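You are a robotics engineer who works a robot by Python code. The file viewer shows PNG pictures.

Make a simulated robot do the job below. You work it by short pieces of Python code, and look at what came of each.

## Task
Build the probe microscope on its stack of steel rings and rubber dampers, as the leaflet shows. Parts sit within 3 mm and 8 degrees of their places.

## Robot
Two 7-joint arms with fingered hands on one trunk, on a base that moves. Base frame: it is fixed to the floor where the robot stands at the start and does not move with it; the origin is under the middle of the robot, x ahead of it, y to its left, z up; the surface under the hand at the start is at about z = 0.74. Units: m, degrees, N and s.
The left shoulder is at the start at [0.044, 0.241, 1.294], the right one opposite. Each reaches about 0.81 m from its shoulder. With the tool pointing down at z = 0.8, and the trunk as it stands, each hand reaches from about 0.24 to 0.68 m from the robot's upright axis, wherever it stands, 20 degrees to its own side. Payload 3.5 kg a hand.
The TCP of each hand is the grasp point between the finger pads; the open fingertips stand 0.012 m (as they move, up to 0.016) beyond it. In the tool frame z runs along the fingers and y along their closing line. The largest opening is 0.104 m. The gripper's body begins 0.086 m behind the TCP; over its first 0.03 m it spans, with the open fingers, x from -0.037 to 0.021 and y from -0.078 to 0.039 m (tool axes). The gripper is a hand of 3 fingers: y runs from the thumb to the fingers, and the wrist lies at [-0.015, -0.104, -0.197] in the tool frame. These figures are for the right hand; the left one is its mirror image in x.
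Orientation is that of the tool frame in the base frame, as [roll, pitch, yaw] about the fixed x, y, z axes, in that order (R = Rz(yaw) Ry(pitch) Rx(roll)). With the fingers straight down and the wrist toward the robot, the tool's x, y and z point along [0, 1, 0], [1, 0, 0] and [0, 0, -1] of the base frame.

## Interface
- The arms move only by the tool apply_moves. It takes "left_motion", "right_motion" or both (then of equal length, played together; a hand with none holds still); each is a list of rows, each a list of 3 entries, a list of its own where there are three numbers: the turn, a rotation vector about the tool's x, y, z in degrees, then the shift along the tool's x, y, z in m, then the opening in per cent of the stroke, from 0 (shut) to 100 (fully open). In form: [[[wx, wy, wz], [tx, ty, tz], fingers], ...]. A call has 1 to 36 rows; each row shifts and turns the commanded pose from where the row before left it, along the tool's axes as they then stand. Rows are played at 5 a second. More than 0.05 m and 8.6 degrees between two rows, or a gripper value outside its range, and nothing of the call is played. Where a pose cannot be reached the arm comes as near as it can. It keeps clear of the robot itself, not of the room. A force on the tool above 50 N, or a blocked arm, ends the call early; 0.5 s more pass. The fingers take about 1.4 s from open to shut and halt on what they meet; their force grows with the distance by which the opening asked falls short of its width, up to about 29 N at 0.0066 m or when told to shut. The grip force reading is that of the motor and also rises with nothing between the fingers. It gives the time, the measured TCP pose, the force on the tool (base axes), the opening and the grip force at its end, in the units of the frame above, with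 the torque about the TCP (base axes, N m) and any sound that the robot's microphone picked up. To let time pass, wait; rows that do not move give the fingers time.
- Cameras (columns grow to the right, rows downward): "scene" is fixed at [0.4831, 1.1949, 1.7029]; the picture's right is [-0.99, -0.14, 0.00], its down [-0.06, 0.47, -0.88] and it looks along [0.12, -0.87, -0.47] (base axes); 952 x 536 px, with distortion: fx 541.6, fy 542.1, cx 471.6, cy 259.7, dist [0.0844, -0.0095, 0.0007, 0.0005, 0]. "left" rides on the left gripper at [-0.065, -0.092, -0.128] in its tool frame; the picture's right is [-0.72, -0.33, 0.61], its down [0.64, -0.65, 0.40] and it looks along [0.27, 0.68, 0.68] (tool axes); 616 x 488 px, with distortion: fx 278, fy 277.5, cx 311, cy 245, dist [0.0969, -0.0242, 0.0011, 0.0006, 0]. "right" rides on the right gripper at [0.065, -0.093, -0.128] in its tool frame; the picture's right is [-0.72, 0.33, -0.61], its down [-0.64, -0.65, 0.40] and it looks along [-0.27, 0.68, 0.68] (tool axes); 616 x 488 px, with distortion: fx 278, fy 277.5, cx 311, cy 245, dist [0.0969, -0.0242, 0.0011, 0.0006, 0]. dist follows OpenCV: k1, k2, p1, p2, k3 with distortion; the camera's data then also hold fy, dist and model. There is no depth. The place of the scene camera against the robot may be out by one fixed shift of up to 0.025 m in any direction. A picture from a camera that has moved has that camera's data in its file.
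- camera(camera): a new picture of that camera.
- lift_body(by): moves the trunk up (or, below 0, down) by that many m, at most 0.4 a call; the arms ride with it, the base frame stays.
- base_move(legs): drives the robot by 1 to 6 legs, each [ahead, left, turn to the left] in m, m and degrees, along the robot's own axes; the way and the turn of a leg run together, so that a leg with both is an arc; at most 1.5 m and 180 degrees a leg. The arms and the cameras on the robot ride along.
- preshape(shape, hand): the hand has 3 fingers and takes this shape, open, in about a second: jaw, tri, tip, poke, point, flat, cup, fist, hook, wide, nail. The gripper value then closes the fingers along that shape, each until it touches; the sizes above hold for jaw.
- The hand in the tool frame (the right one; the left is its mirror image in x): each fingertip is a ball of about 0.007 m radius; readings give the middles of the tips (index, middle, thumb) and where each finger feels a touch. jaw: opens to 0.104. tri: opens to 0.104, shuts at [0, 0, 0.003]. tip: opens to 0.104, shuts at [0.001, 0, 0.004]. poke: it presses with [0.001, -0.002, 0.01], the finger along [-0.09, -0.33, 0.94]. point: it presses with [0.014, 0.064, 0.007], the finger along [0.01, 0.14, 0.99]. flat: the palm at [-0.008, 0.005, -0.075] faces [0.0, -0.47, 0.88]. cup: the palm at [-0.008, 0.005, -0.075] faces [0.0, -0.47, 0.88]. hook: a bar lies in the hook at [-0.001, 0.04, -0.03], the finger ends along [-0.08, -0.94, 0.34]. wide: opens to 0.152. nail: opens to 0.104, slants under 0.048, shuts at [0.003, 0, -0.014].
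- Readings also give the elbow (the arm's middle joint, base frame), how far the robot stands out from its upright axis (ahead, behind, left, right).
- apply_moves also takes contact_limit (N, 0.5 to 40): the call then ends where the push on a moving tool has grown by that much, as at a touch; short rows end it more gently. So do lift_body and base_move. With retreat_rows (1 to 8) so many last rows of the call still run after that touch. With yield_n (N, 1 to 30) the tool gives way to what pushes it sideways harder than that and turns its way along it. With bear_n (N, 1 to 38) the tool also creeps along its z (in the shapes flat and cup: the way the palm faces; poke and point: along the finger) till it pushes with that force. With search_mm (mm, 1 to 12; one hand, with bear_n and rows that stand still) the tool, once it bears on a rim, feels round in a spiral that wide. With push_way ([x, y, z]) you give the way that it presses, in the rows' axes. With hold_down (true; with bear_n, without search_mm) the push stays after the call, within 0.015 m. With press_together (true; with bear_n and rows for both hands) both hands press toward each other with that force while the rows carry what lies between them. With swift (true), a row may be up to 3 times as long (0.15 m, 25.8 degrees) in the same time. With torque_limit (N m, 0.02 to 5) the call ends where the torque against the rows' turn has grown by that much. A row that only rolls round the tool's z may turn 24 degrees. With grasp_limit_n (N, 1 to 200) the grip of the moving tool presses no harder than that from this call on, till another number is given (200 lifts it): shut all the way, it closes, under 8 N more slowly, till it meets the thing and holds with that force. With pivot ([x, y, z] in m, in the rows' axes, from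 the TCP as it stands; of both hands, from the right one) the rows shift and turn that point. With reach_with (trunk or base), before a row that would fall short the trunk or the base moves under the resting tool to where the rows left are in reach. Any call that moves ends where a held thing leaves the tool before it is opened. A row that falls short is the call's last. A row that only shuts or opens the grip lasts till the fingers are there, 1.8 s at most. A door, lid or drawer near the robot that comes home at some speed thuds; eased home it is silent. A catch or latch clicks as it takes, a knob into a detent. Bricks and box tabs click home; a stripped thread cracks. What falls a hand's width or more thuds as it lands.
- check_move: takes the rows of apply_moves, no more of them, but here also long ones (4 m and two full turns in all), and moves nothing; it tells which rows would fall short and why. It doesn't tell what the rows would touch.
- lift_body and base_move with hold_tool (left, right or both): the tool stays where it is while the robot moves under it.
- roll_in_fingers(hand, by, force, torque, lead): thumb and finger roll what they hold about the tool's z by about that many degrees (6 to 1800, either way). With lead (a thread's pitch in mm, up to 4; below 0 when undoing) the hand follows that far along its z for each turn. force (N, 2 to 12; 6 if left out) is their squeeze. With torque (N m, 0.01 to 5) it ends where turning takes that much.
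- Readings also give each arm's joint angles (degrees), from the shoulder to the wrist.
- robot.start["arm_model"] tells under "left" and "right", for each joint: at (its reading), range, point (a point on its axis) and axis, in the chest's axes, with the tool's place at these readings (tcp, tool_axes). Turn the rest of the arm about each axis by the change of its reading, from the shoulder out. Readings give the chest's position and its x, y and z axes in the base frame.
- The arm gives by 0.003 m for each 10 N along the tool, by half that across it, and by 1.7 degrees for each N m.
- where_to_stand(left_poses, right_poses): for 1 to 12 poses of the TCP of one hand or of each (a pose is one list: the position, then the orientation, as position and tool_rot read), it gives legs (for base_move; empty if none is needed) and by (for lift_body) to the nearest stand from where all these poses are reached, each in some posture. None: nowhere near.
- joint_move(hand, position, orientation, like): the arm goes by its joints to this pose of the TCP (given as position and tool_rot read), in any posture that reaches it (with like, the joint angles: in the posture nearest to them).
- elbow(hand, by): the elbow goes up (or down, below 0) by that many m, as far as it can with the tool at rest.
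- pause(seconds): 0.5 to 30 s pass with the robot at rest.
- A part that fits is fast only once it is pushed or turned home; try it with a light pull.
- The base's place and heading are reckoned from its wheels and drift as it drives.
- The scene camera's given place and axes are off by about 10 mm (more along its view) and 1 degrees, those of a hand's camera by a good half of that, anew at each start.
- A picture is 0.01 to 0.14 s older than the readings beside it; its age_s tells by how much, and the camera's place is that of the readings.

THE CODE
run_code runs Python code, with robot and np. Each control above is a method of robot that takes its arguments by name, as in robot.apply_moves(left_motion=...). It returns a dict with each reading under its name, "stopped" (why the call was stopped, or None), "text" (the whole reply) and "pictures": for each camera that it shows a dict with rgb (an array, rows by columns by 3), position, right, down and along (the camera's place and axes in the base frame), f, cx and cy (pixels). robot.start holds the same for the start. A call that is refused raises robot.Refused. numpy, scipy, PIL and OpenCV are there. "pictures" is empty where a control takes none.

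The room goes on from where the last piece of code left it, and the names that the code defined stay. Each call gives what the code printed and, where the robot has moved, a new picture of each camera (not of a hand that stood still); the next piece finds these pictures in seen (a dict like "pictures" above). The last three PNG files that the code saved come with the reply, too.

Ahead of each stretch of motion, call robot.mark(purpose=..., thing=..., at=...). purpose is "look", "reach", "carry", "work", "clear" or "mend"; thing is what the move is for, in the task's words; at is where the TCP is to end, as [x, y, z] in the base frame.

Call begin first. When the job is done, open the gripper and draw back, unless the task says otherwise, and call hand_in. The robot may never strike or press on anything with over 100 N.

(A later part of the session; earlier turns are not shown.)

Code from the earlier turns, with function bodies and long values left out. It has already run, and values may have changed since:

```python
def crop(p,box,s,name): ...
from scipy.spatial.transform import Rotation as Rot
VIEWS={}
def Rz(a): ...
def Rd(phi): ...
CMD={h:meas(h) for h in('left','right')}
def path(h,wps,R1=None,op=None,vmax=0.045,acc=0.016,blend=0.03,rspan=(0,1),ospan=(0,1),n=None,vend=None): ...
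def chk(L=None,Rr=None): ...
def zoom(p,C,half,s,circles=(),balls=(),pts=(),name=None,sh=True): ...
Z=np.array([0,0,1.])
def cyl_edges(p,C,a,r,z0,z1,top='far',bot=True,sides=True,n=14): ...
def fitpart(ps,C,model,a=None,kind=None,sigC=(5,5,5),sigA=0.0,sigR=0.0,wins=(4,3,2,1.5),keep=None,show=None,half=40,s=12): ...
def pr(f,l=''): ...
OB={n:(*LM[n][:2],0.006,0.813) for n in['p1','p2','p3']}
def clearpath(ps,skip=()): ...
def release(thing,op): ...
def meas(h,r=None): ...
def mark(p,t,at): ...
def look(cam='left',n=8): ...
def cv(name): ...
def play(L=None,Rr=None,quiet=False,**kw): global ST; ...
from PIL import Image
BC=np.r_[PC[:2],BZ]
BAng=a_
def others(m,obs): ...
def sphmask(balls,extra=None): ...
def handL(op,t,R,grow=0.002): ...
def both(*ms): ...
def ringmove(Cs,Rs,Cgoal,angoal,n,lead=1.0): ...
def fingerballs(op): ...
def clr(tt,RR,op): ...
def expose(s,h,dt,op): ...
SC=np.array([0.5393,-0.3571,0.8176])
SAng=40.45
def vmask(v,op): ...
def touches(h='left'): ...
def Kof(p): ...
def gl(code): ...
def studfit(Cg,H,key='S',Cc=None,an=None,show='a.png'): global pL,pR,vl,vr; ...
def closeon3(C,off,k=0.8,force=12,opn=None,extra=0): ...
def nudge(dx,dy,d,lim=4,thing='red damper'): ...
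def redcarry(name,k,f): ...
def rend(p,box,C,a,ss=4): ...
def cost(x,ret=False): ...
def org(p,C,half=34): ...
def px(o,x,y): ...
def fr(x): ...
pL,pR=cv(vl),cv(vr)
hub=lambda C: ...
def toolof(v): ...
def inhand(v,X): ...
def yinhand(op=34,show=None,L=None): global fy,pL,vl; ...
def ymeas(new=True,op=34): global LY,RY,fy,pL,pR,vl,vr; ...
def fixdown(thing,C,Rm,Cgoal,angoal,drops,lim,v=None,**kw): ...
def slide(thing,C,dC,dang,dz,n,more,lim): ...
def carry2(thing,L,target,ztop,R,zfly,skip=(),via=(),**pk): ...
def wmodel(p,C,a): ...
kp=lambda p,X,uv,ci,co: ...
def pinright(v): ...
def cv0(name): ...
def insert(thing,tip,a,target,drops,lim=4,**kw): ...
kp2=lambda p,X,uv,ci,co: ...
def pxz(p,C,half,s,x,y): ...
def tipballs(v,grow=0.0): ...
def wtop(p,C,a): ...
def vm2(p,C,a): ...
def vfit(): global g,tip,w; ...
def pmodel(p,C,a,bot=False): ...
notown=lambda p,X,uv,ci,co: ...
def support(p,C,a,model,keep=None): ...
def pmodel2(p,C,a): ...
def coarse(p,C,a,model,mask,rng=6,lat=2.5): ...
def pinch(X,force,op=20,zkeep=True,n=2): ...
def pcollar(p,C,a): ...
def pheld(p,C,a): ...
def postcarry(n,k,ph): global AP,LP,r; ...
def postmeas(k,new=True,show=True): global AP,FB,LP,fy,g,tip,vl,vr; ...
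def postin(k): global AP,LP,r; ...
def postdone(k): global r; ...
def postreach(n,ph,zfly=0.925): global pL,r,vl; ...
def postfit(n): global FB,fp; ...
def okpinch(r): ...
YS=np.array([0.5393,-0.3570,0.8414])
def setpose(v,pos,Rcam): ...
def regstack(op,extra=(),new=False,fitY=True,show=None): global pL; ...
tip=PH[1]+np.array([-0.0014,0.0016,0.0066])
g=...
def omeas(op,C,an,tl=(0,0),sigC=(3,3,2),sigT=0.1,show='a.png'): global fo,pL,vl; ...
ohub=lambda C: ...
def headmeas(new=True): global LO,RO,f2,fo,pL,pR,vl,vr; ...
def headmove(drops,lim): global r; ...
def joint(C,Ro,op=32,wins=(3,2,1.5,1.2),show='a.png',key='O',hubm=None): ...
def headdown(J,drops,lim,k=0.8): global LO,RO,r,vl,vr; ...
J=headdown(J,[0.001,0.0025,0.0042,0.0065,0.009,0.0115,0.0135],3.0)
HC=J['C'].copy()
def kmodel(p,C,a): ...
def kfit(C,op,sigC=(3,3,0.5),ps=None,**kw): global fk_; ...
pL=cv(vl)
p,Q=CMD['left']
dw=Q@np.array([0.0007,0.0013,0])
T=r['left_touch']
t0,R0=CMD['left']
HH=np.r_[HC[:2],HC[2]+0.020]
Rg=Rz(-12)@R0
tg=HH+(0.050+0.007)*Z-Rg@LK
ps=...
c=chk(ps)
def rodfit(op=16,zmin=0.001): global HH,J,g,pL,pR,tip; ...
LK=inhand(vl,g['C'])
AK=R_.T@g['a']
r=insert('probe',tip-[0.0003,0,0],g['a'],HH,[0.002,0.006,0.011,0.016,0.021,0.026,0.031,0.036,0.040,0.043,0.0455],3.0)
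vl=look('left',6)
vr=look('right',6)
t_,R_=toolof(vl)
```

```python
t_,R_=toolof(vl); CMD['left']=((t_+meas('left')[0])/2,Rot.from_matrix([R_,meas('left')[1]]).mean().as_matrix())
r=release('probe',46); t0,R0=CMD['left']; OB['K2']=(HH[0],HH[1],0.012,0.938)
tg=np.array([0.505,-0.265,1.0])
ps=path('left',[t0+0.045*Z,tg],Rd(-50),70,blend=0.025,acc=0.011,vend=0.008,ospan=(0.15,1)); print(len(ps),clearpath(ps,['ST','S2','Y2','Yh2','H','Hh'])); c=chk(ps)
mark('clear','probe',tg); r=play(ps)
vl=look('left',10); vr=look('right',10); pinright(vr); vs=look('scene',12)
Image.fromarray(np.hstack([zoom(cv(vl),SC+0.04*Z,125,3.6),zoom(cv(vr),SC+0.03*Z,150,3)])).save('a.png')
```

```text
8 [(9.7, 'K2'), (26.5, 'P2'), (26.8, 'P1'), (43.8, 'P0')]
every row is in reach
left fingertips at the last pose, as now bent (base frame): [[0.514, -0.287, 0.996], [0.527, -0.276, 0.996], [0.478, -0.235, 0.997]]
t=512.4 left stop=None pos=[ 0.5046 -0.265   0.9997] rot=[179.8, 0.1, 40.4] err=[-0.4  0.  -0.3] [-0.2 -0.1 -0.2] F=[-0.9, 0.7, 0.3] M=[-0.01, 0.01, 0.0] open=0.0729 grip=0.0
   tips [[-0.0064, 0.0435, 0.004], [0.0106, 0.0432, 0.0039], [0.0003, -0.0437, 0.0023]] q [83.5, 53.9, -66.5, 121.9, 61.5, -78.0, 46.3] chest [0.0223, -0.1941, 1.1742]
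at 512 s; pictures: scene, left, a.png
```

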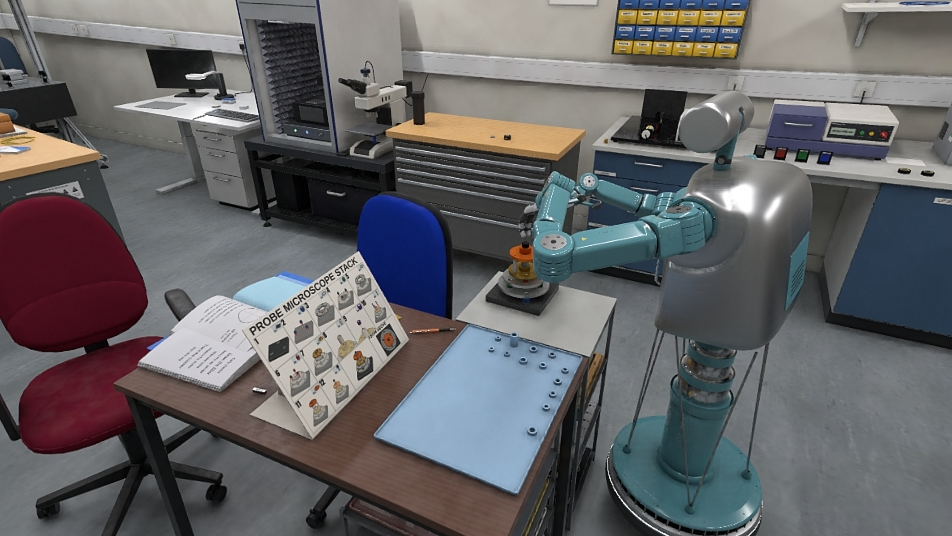

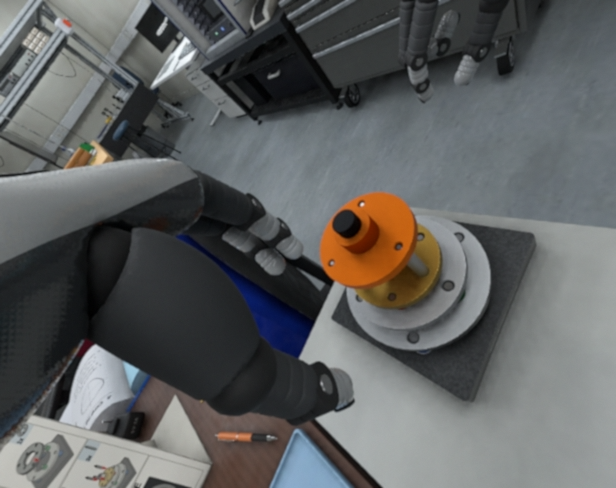

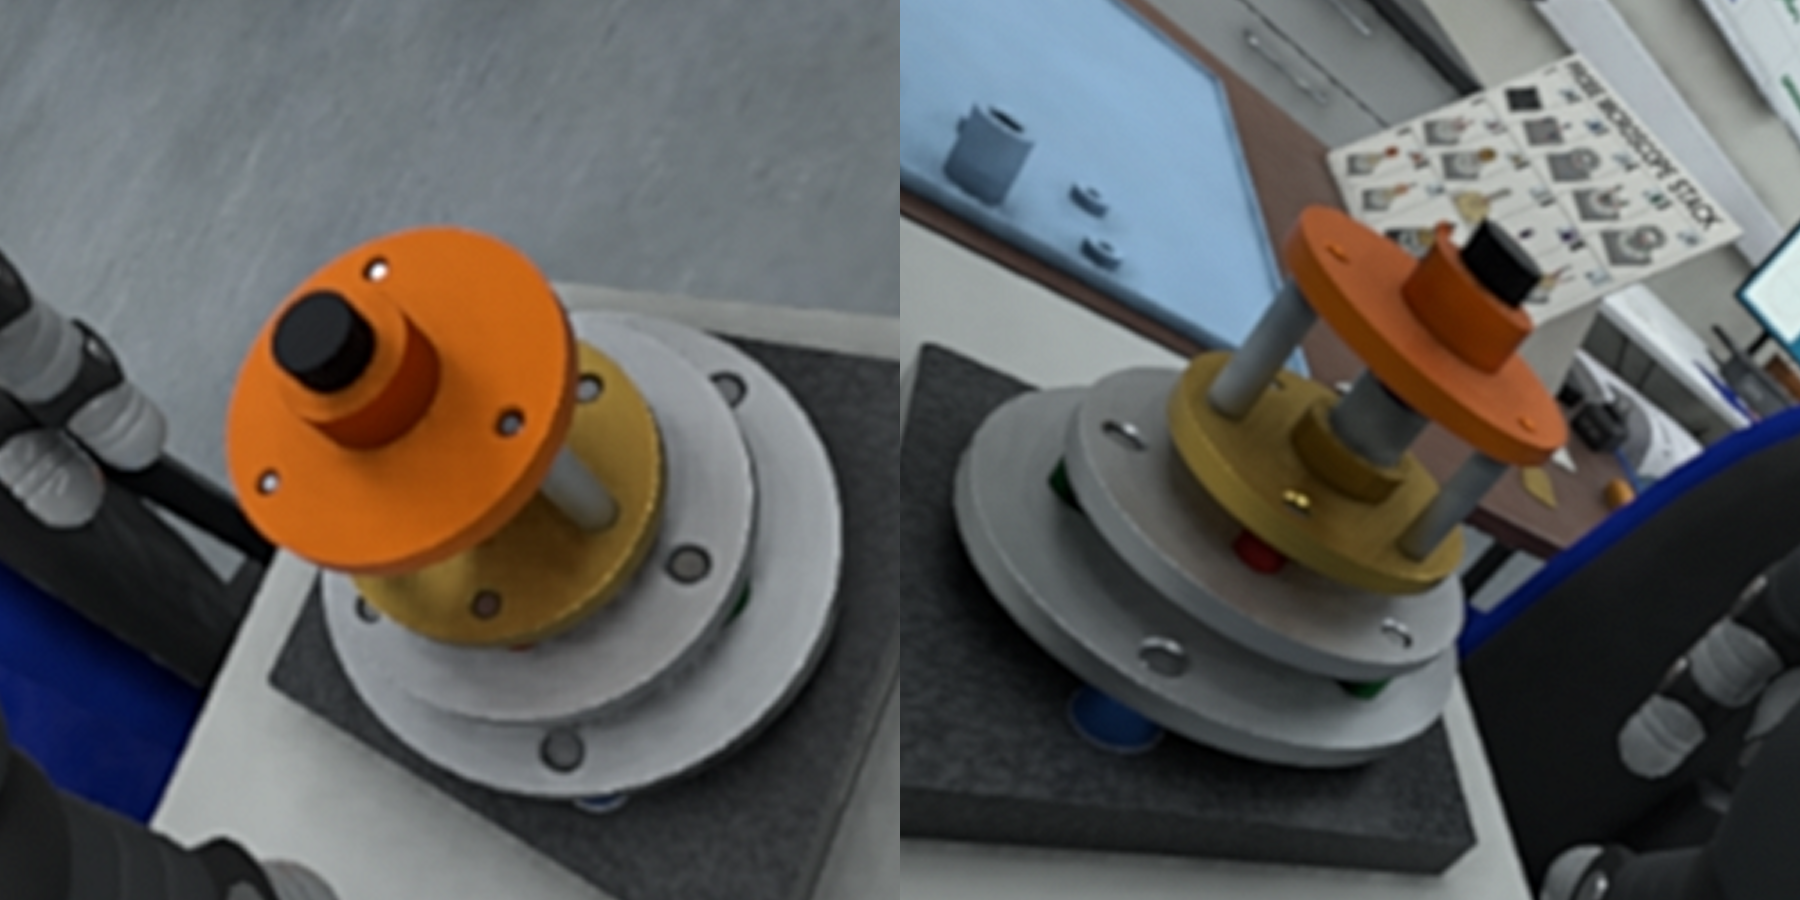

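```python
J=joint(HC,Rz(41.3),op=70,wins=(5,3,2,1.5,1.2)); pL,pR=cv(vl),cv(vr); HH=J['C']+0.020*J['R'][:,2]
g=fitpart([pL,pR],HH+0.012*Z,kmodel,sigC=(1,1,1.5),sigA=1,sigR=0.1,keep=lambda p,X,uv,ci,co:(ci.mean(1)<70)&(co.mean(1)>ci.mean(1)+15),wins=(3,2,1.5)); pr(g); print('knob top over hub',((g['C']-HH)*1e3).round(2))
for k,Cc,an in(('B',BC,BAng),('S',SC,SAng)):
    pass
cs=[(BC,0.085),(SC,0.069),(YS,0.052),(J['C'],0.050),(HH,0.019),(HH+0.012*Z,0.012)]
A=np.hstack([zoom(pL,SC+0.04*Z,110,3.5,circles=cs),zoom(pR,HH,35,11,circles=[(HH+0.012*Z,0.012),(HH,0.012)])]); Image.fromarray(A).save('a.png')
im1=np.array(crop(VIEWS['left266']['p'] if 'left266' in VIEWS else VIEWS['left219']['p'],(130,0,310,150),5,'c.png')); im2=np.array(crop(VIEWS['left32']['p'],(290,40,390,140),7.5,'c.png'))
Image.fromarray(np.hstack([im1,im2])).save('b.png')
s0=robot.start['pictures']['scene']['rgb']; s1=VIEWS[vs]['p']['rgb']; Image.fromarray(np.vstack([s0,s1])).resize((1190,1340),Image.LANCZOS).save('c.png')
```

```text
cam [-0.02 -0.08  0.03] [ 0.4 -0.8  2.3] [('S', 26, 0.22), ('B', 56, 0.25), ('Y', 62, 0.21), ('OL', 124, 0.07), ('OR', 59, 0.1), ('Ob', 25, 0.37)]
centre [-0.01 -0.35  1.96] ang 41.24 lean [-0.09 -0.03] sd [0.11 0.11 0.08] [0.08 0.1  0.21] in hand [-32.8  89.8  94.6]
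 [ 0.5392 -0.3571  0.9363] tilt [-2.2 -0.8] dr 0.06 n [36, 29] mad 0.17 sd [0.1  0.08 0.09] [0.6 0.6]
knob top over hub [-0.01  0.28 12.57]
at 512 s; pictures: a.png, b.png, c.png
```

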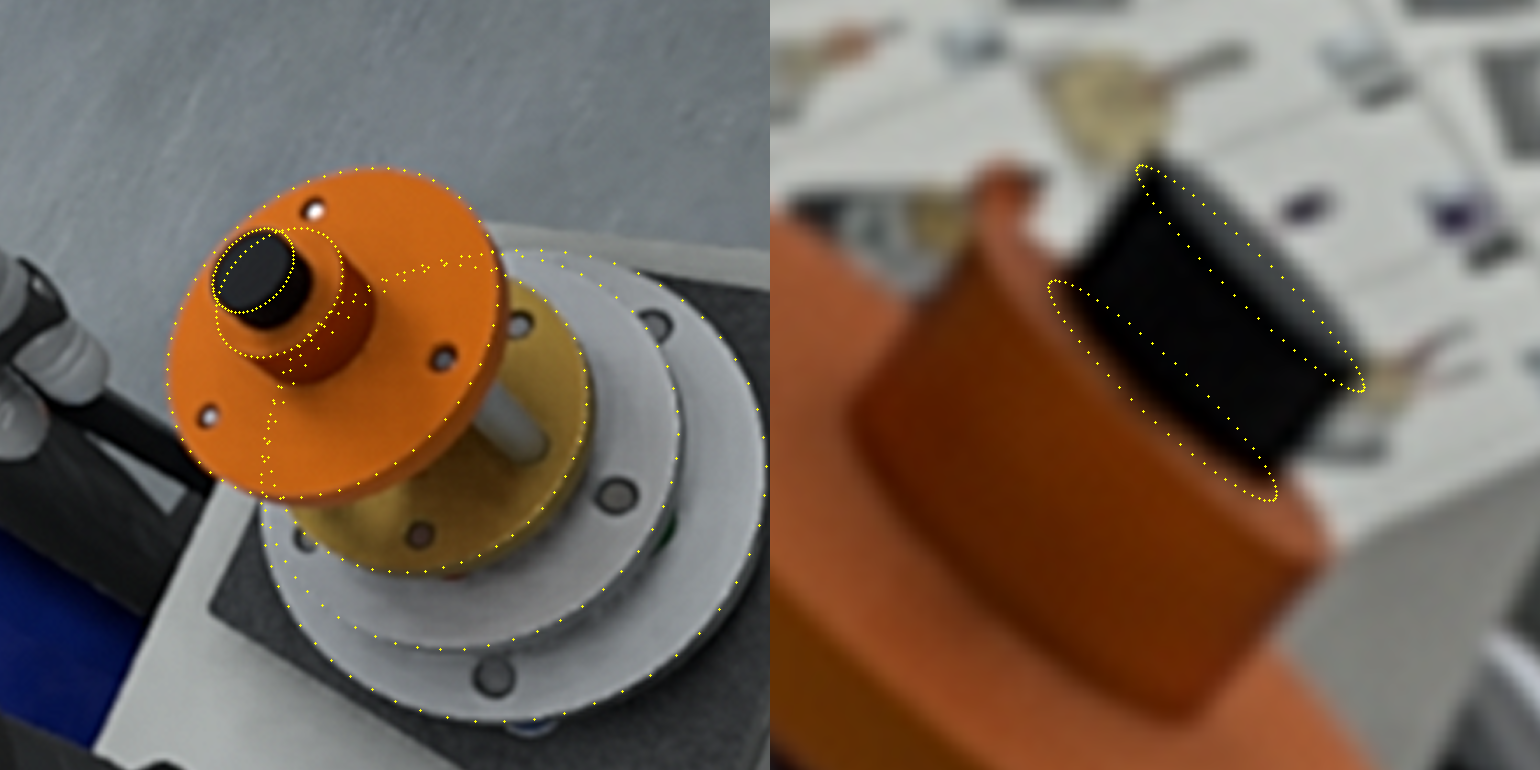

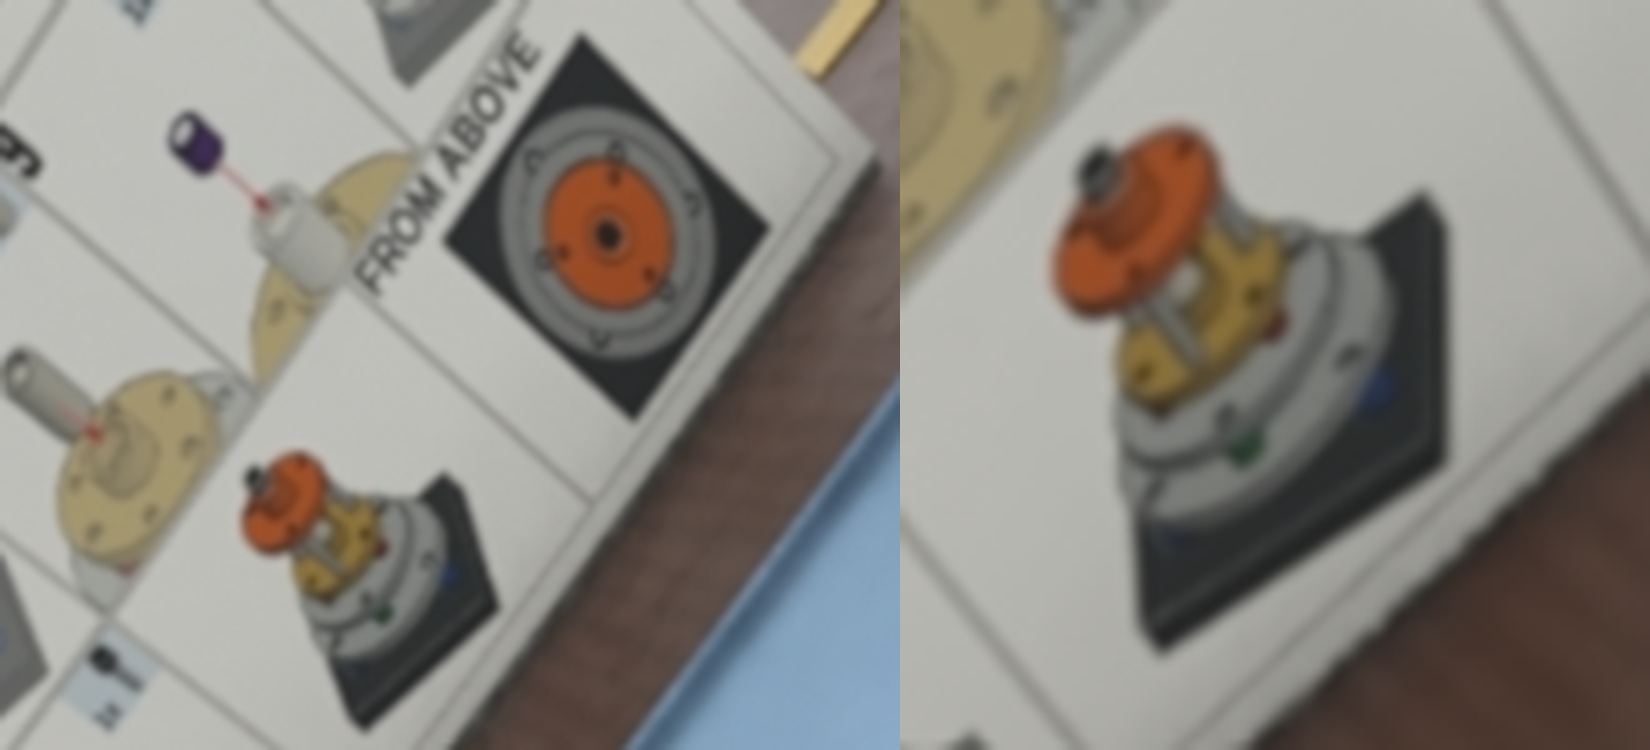

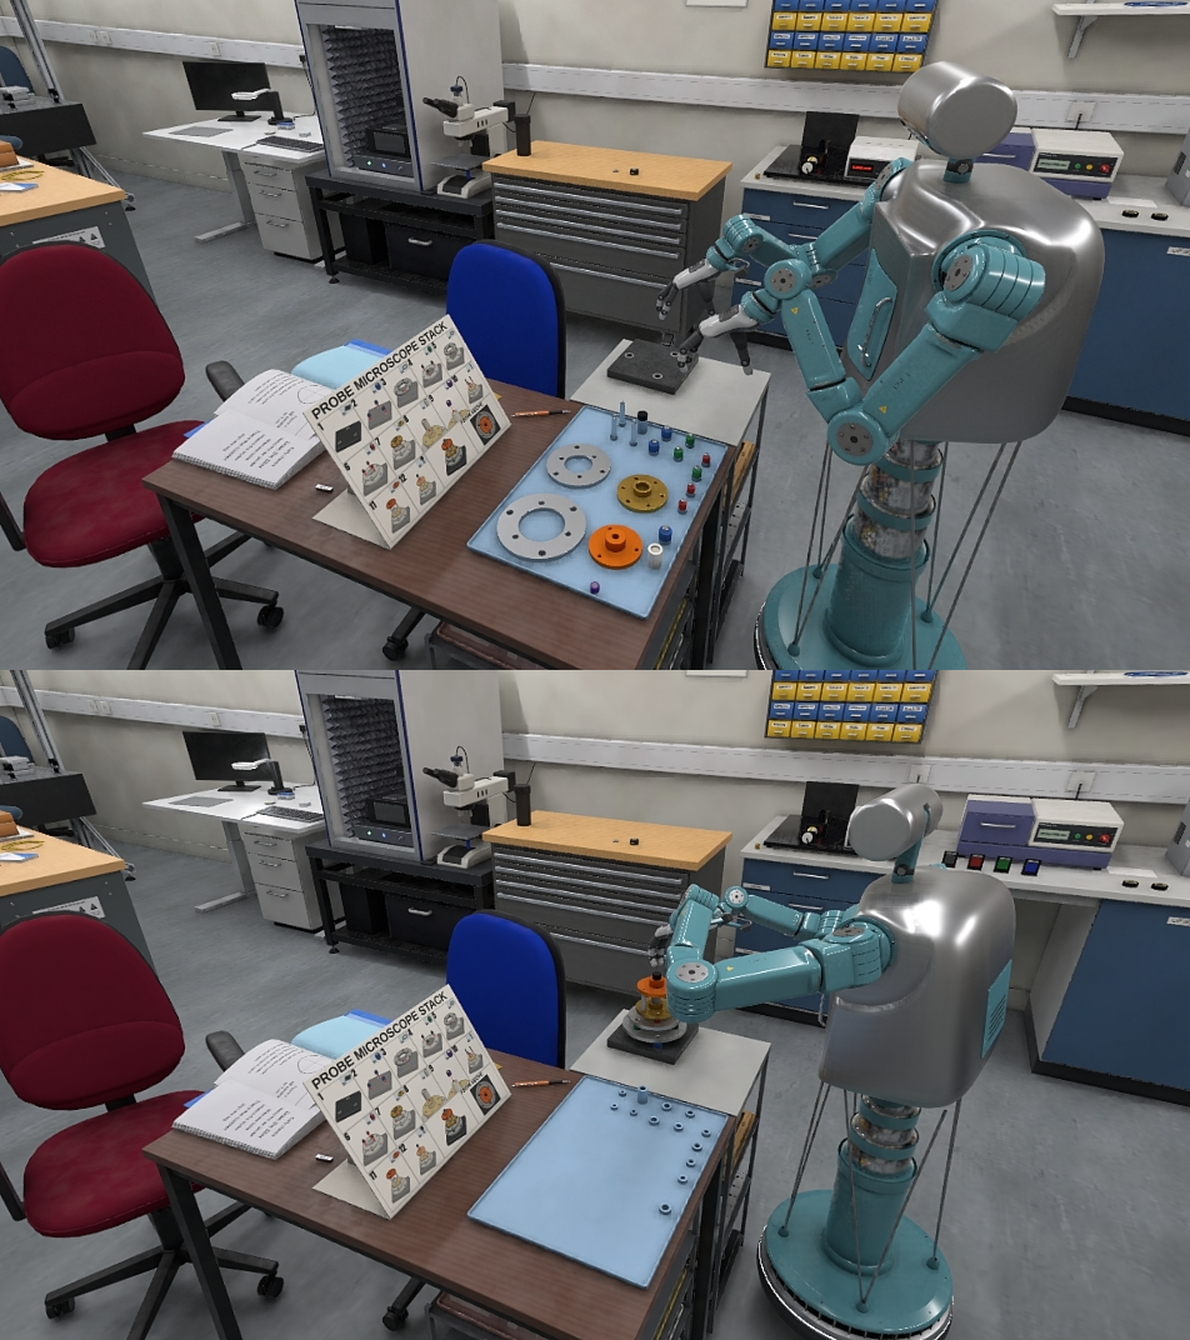

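```python
from PIL import Image
for c in ["scene","left","right"]:
    r = robot.camera(camera=c)
    p = r["pictures"][c]
    im = Image.fromarray(np.asarray(p["rgb"]).astype(np.uint8))
    if c!="scene":
        im = im.resize((im.width*2, im.height*2), Image.LANCZOS)
    im.save(f"final_{c}.png")
print(r["text"][:1500])
```

```text
taken
at 512 s; pictures: final_scene.png, final_left.png, final_right.png
```

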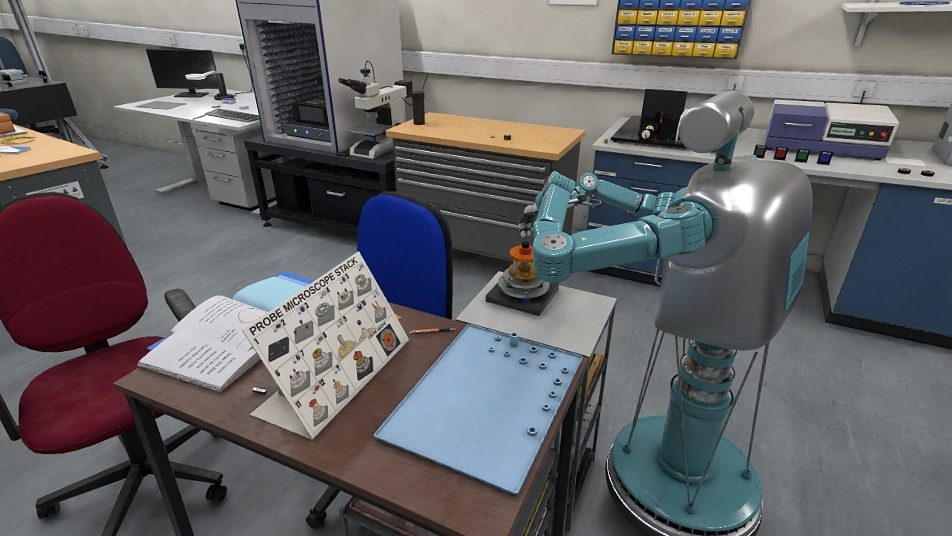

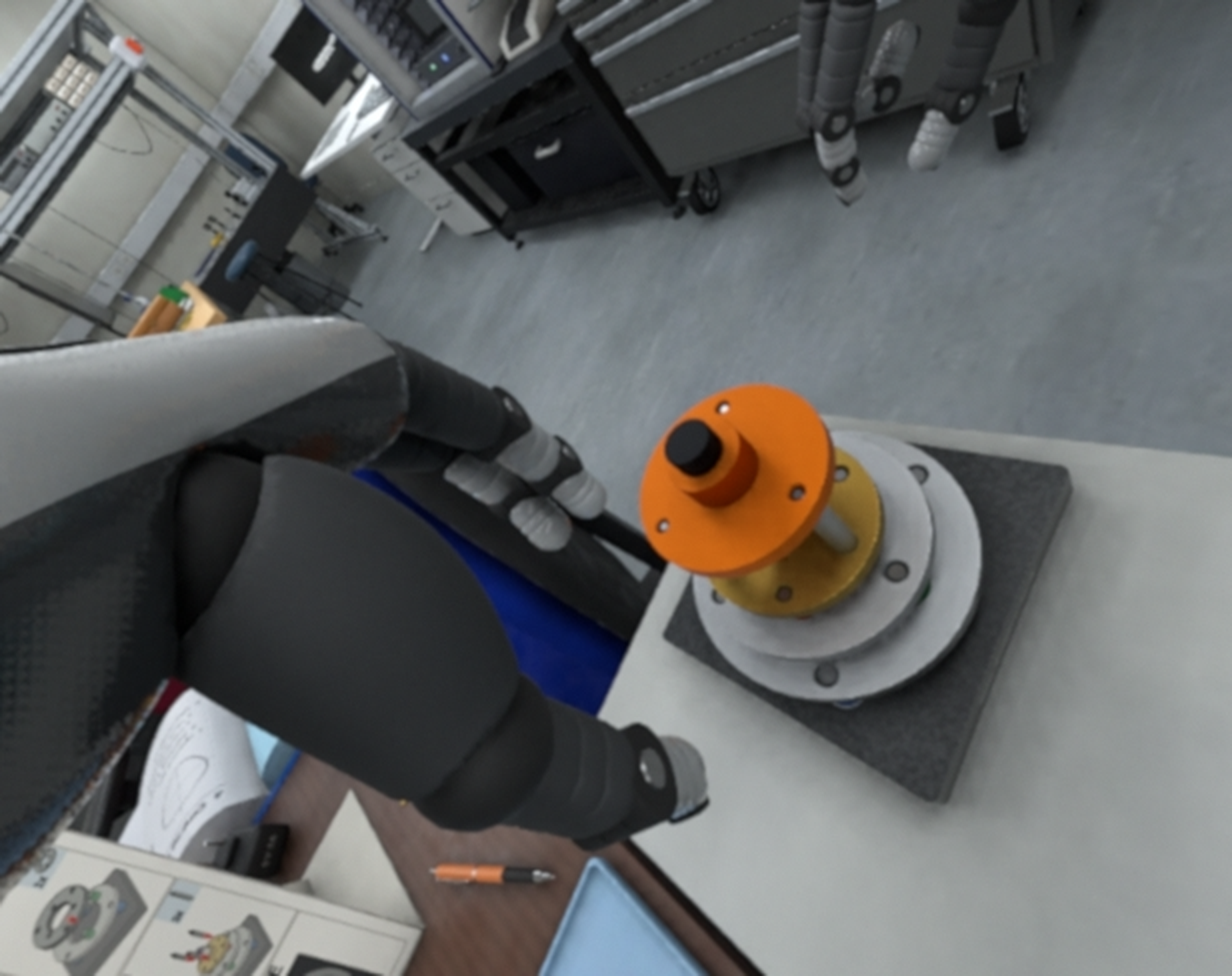

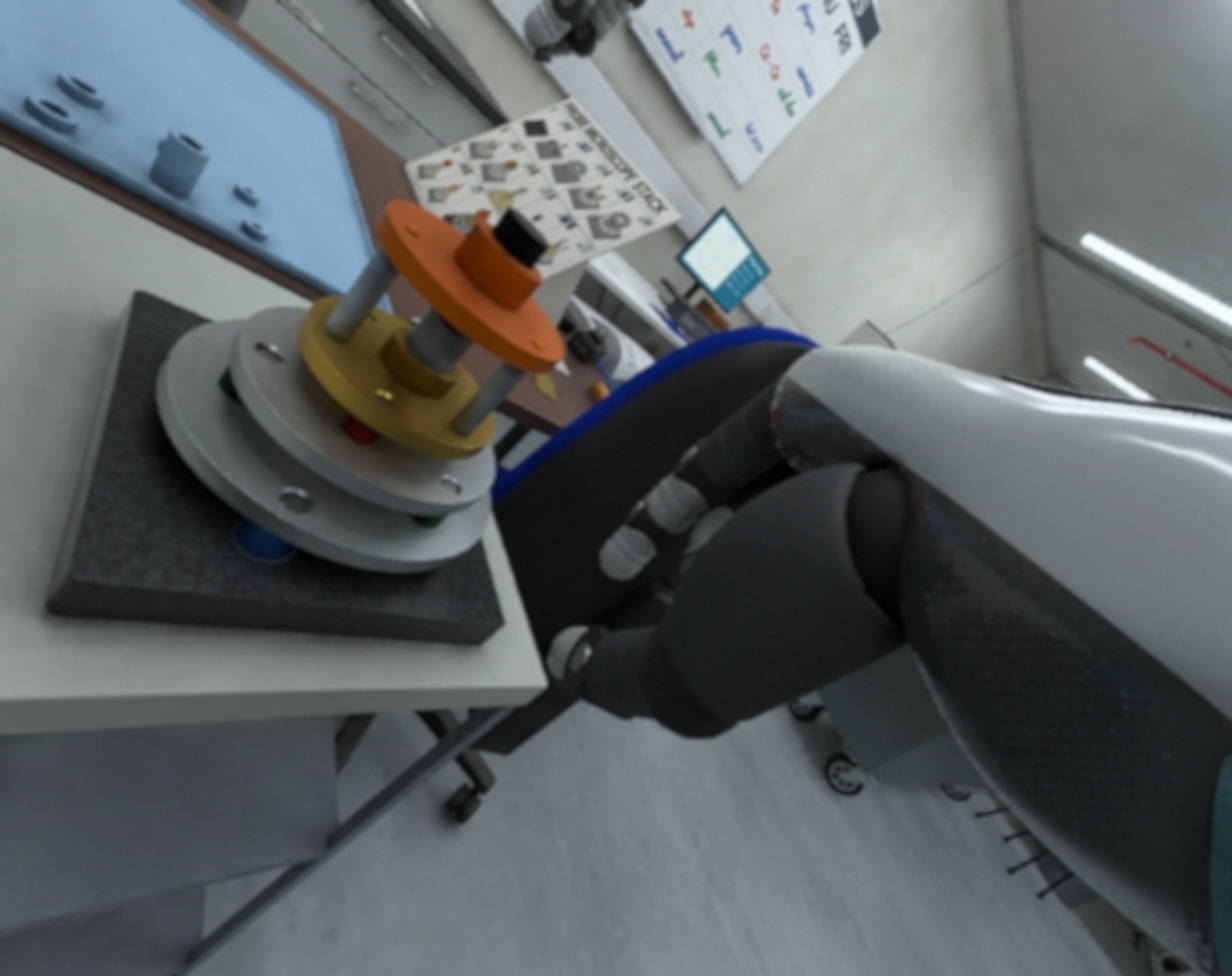

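Request:
hand_in()

```text
Handed in.
```

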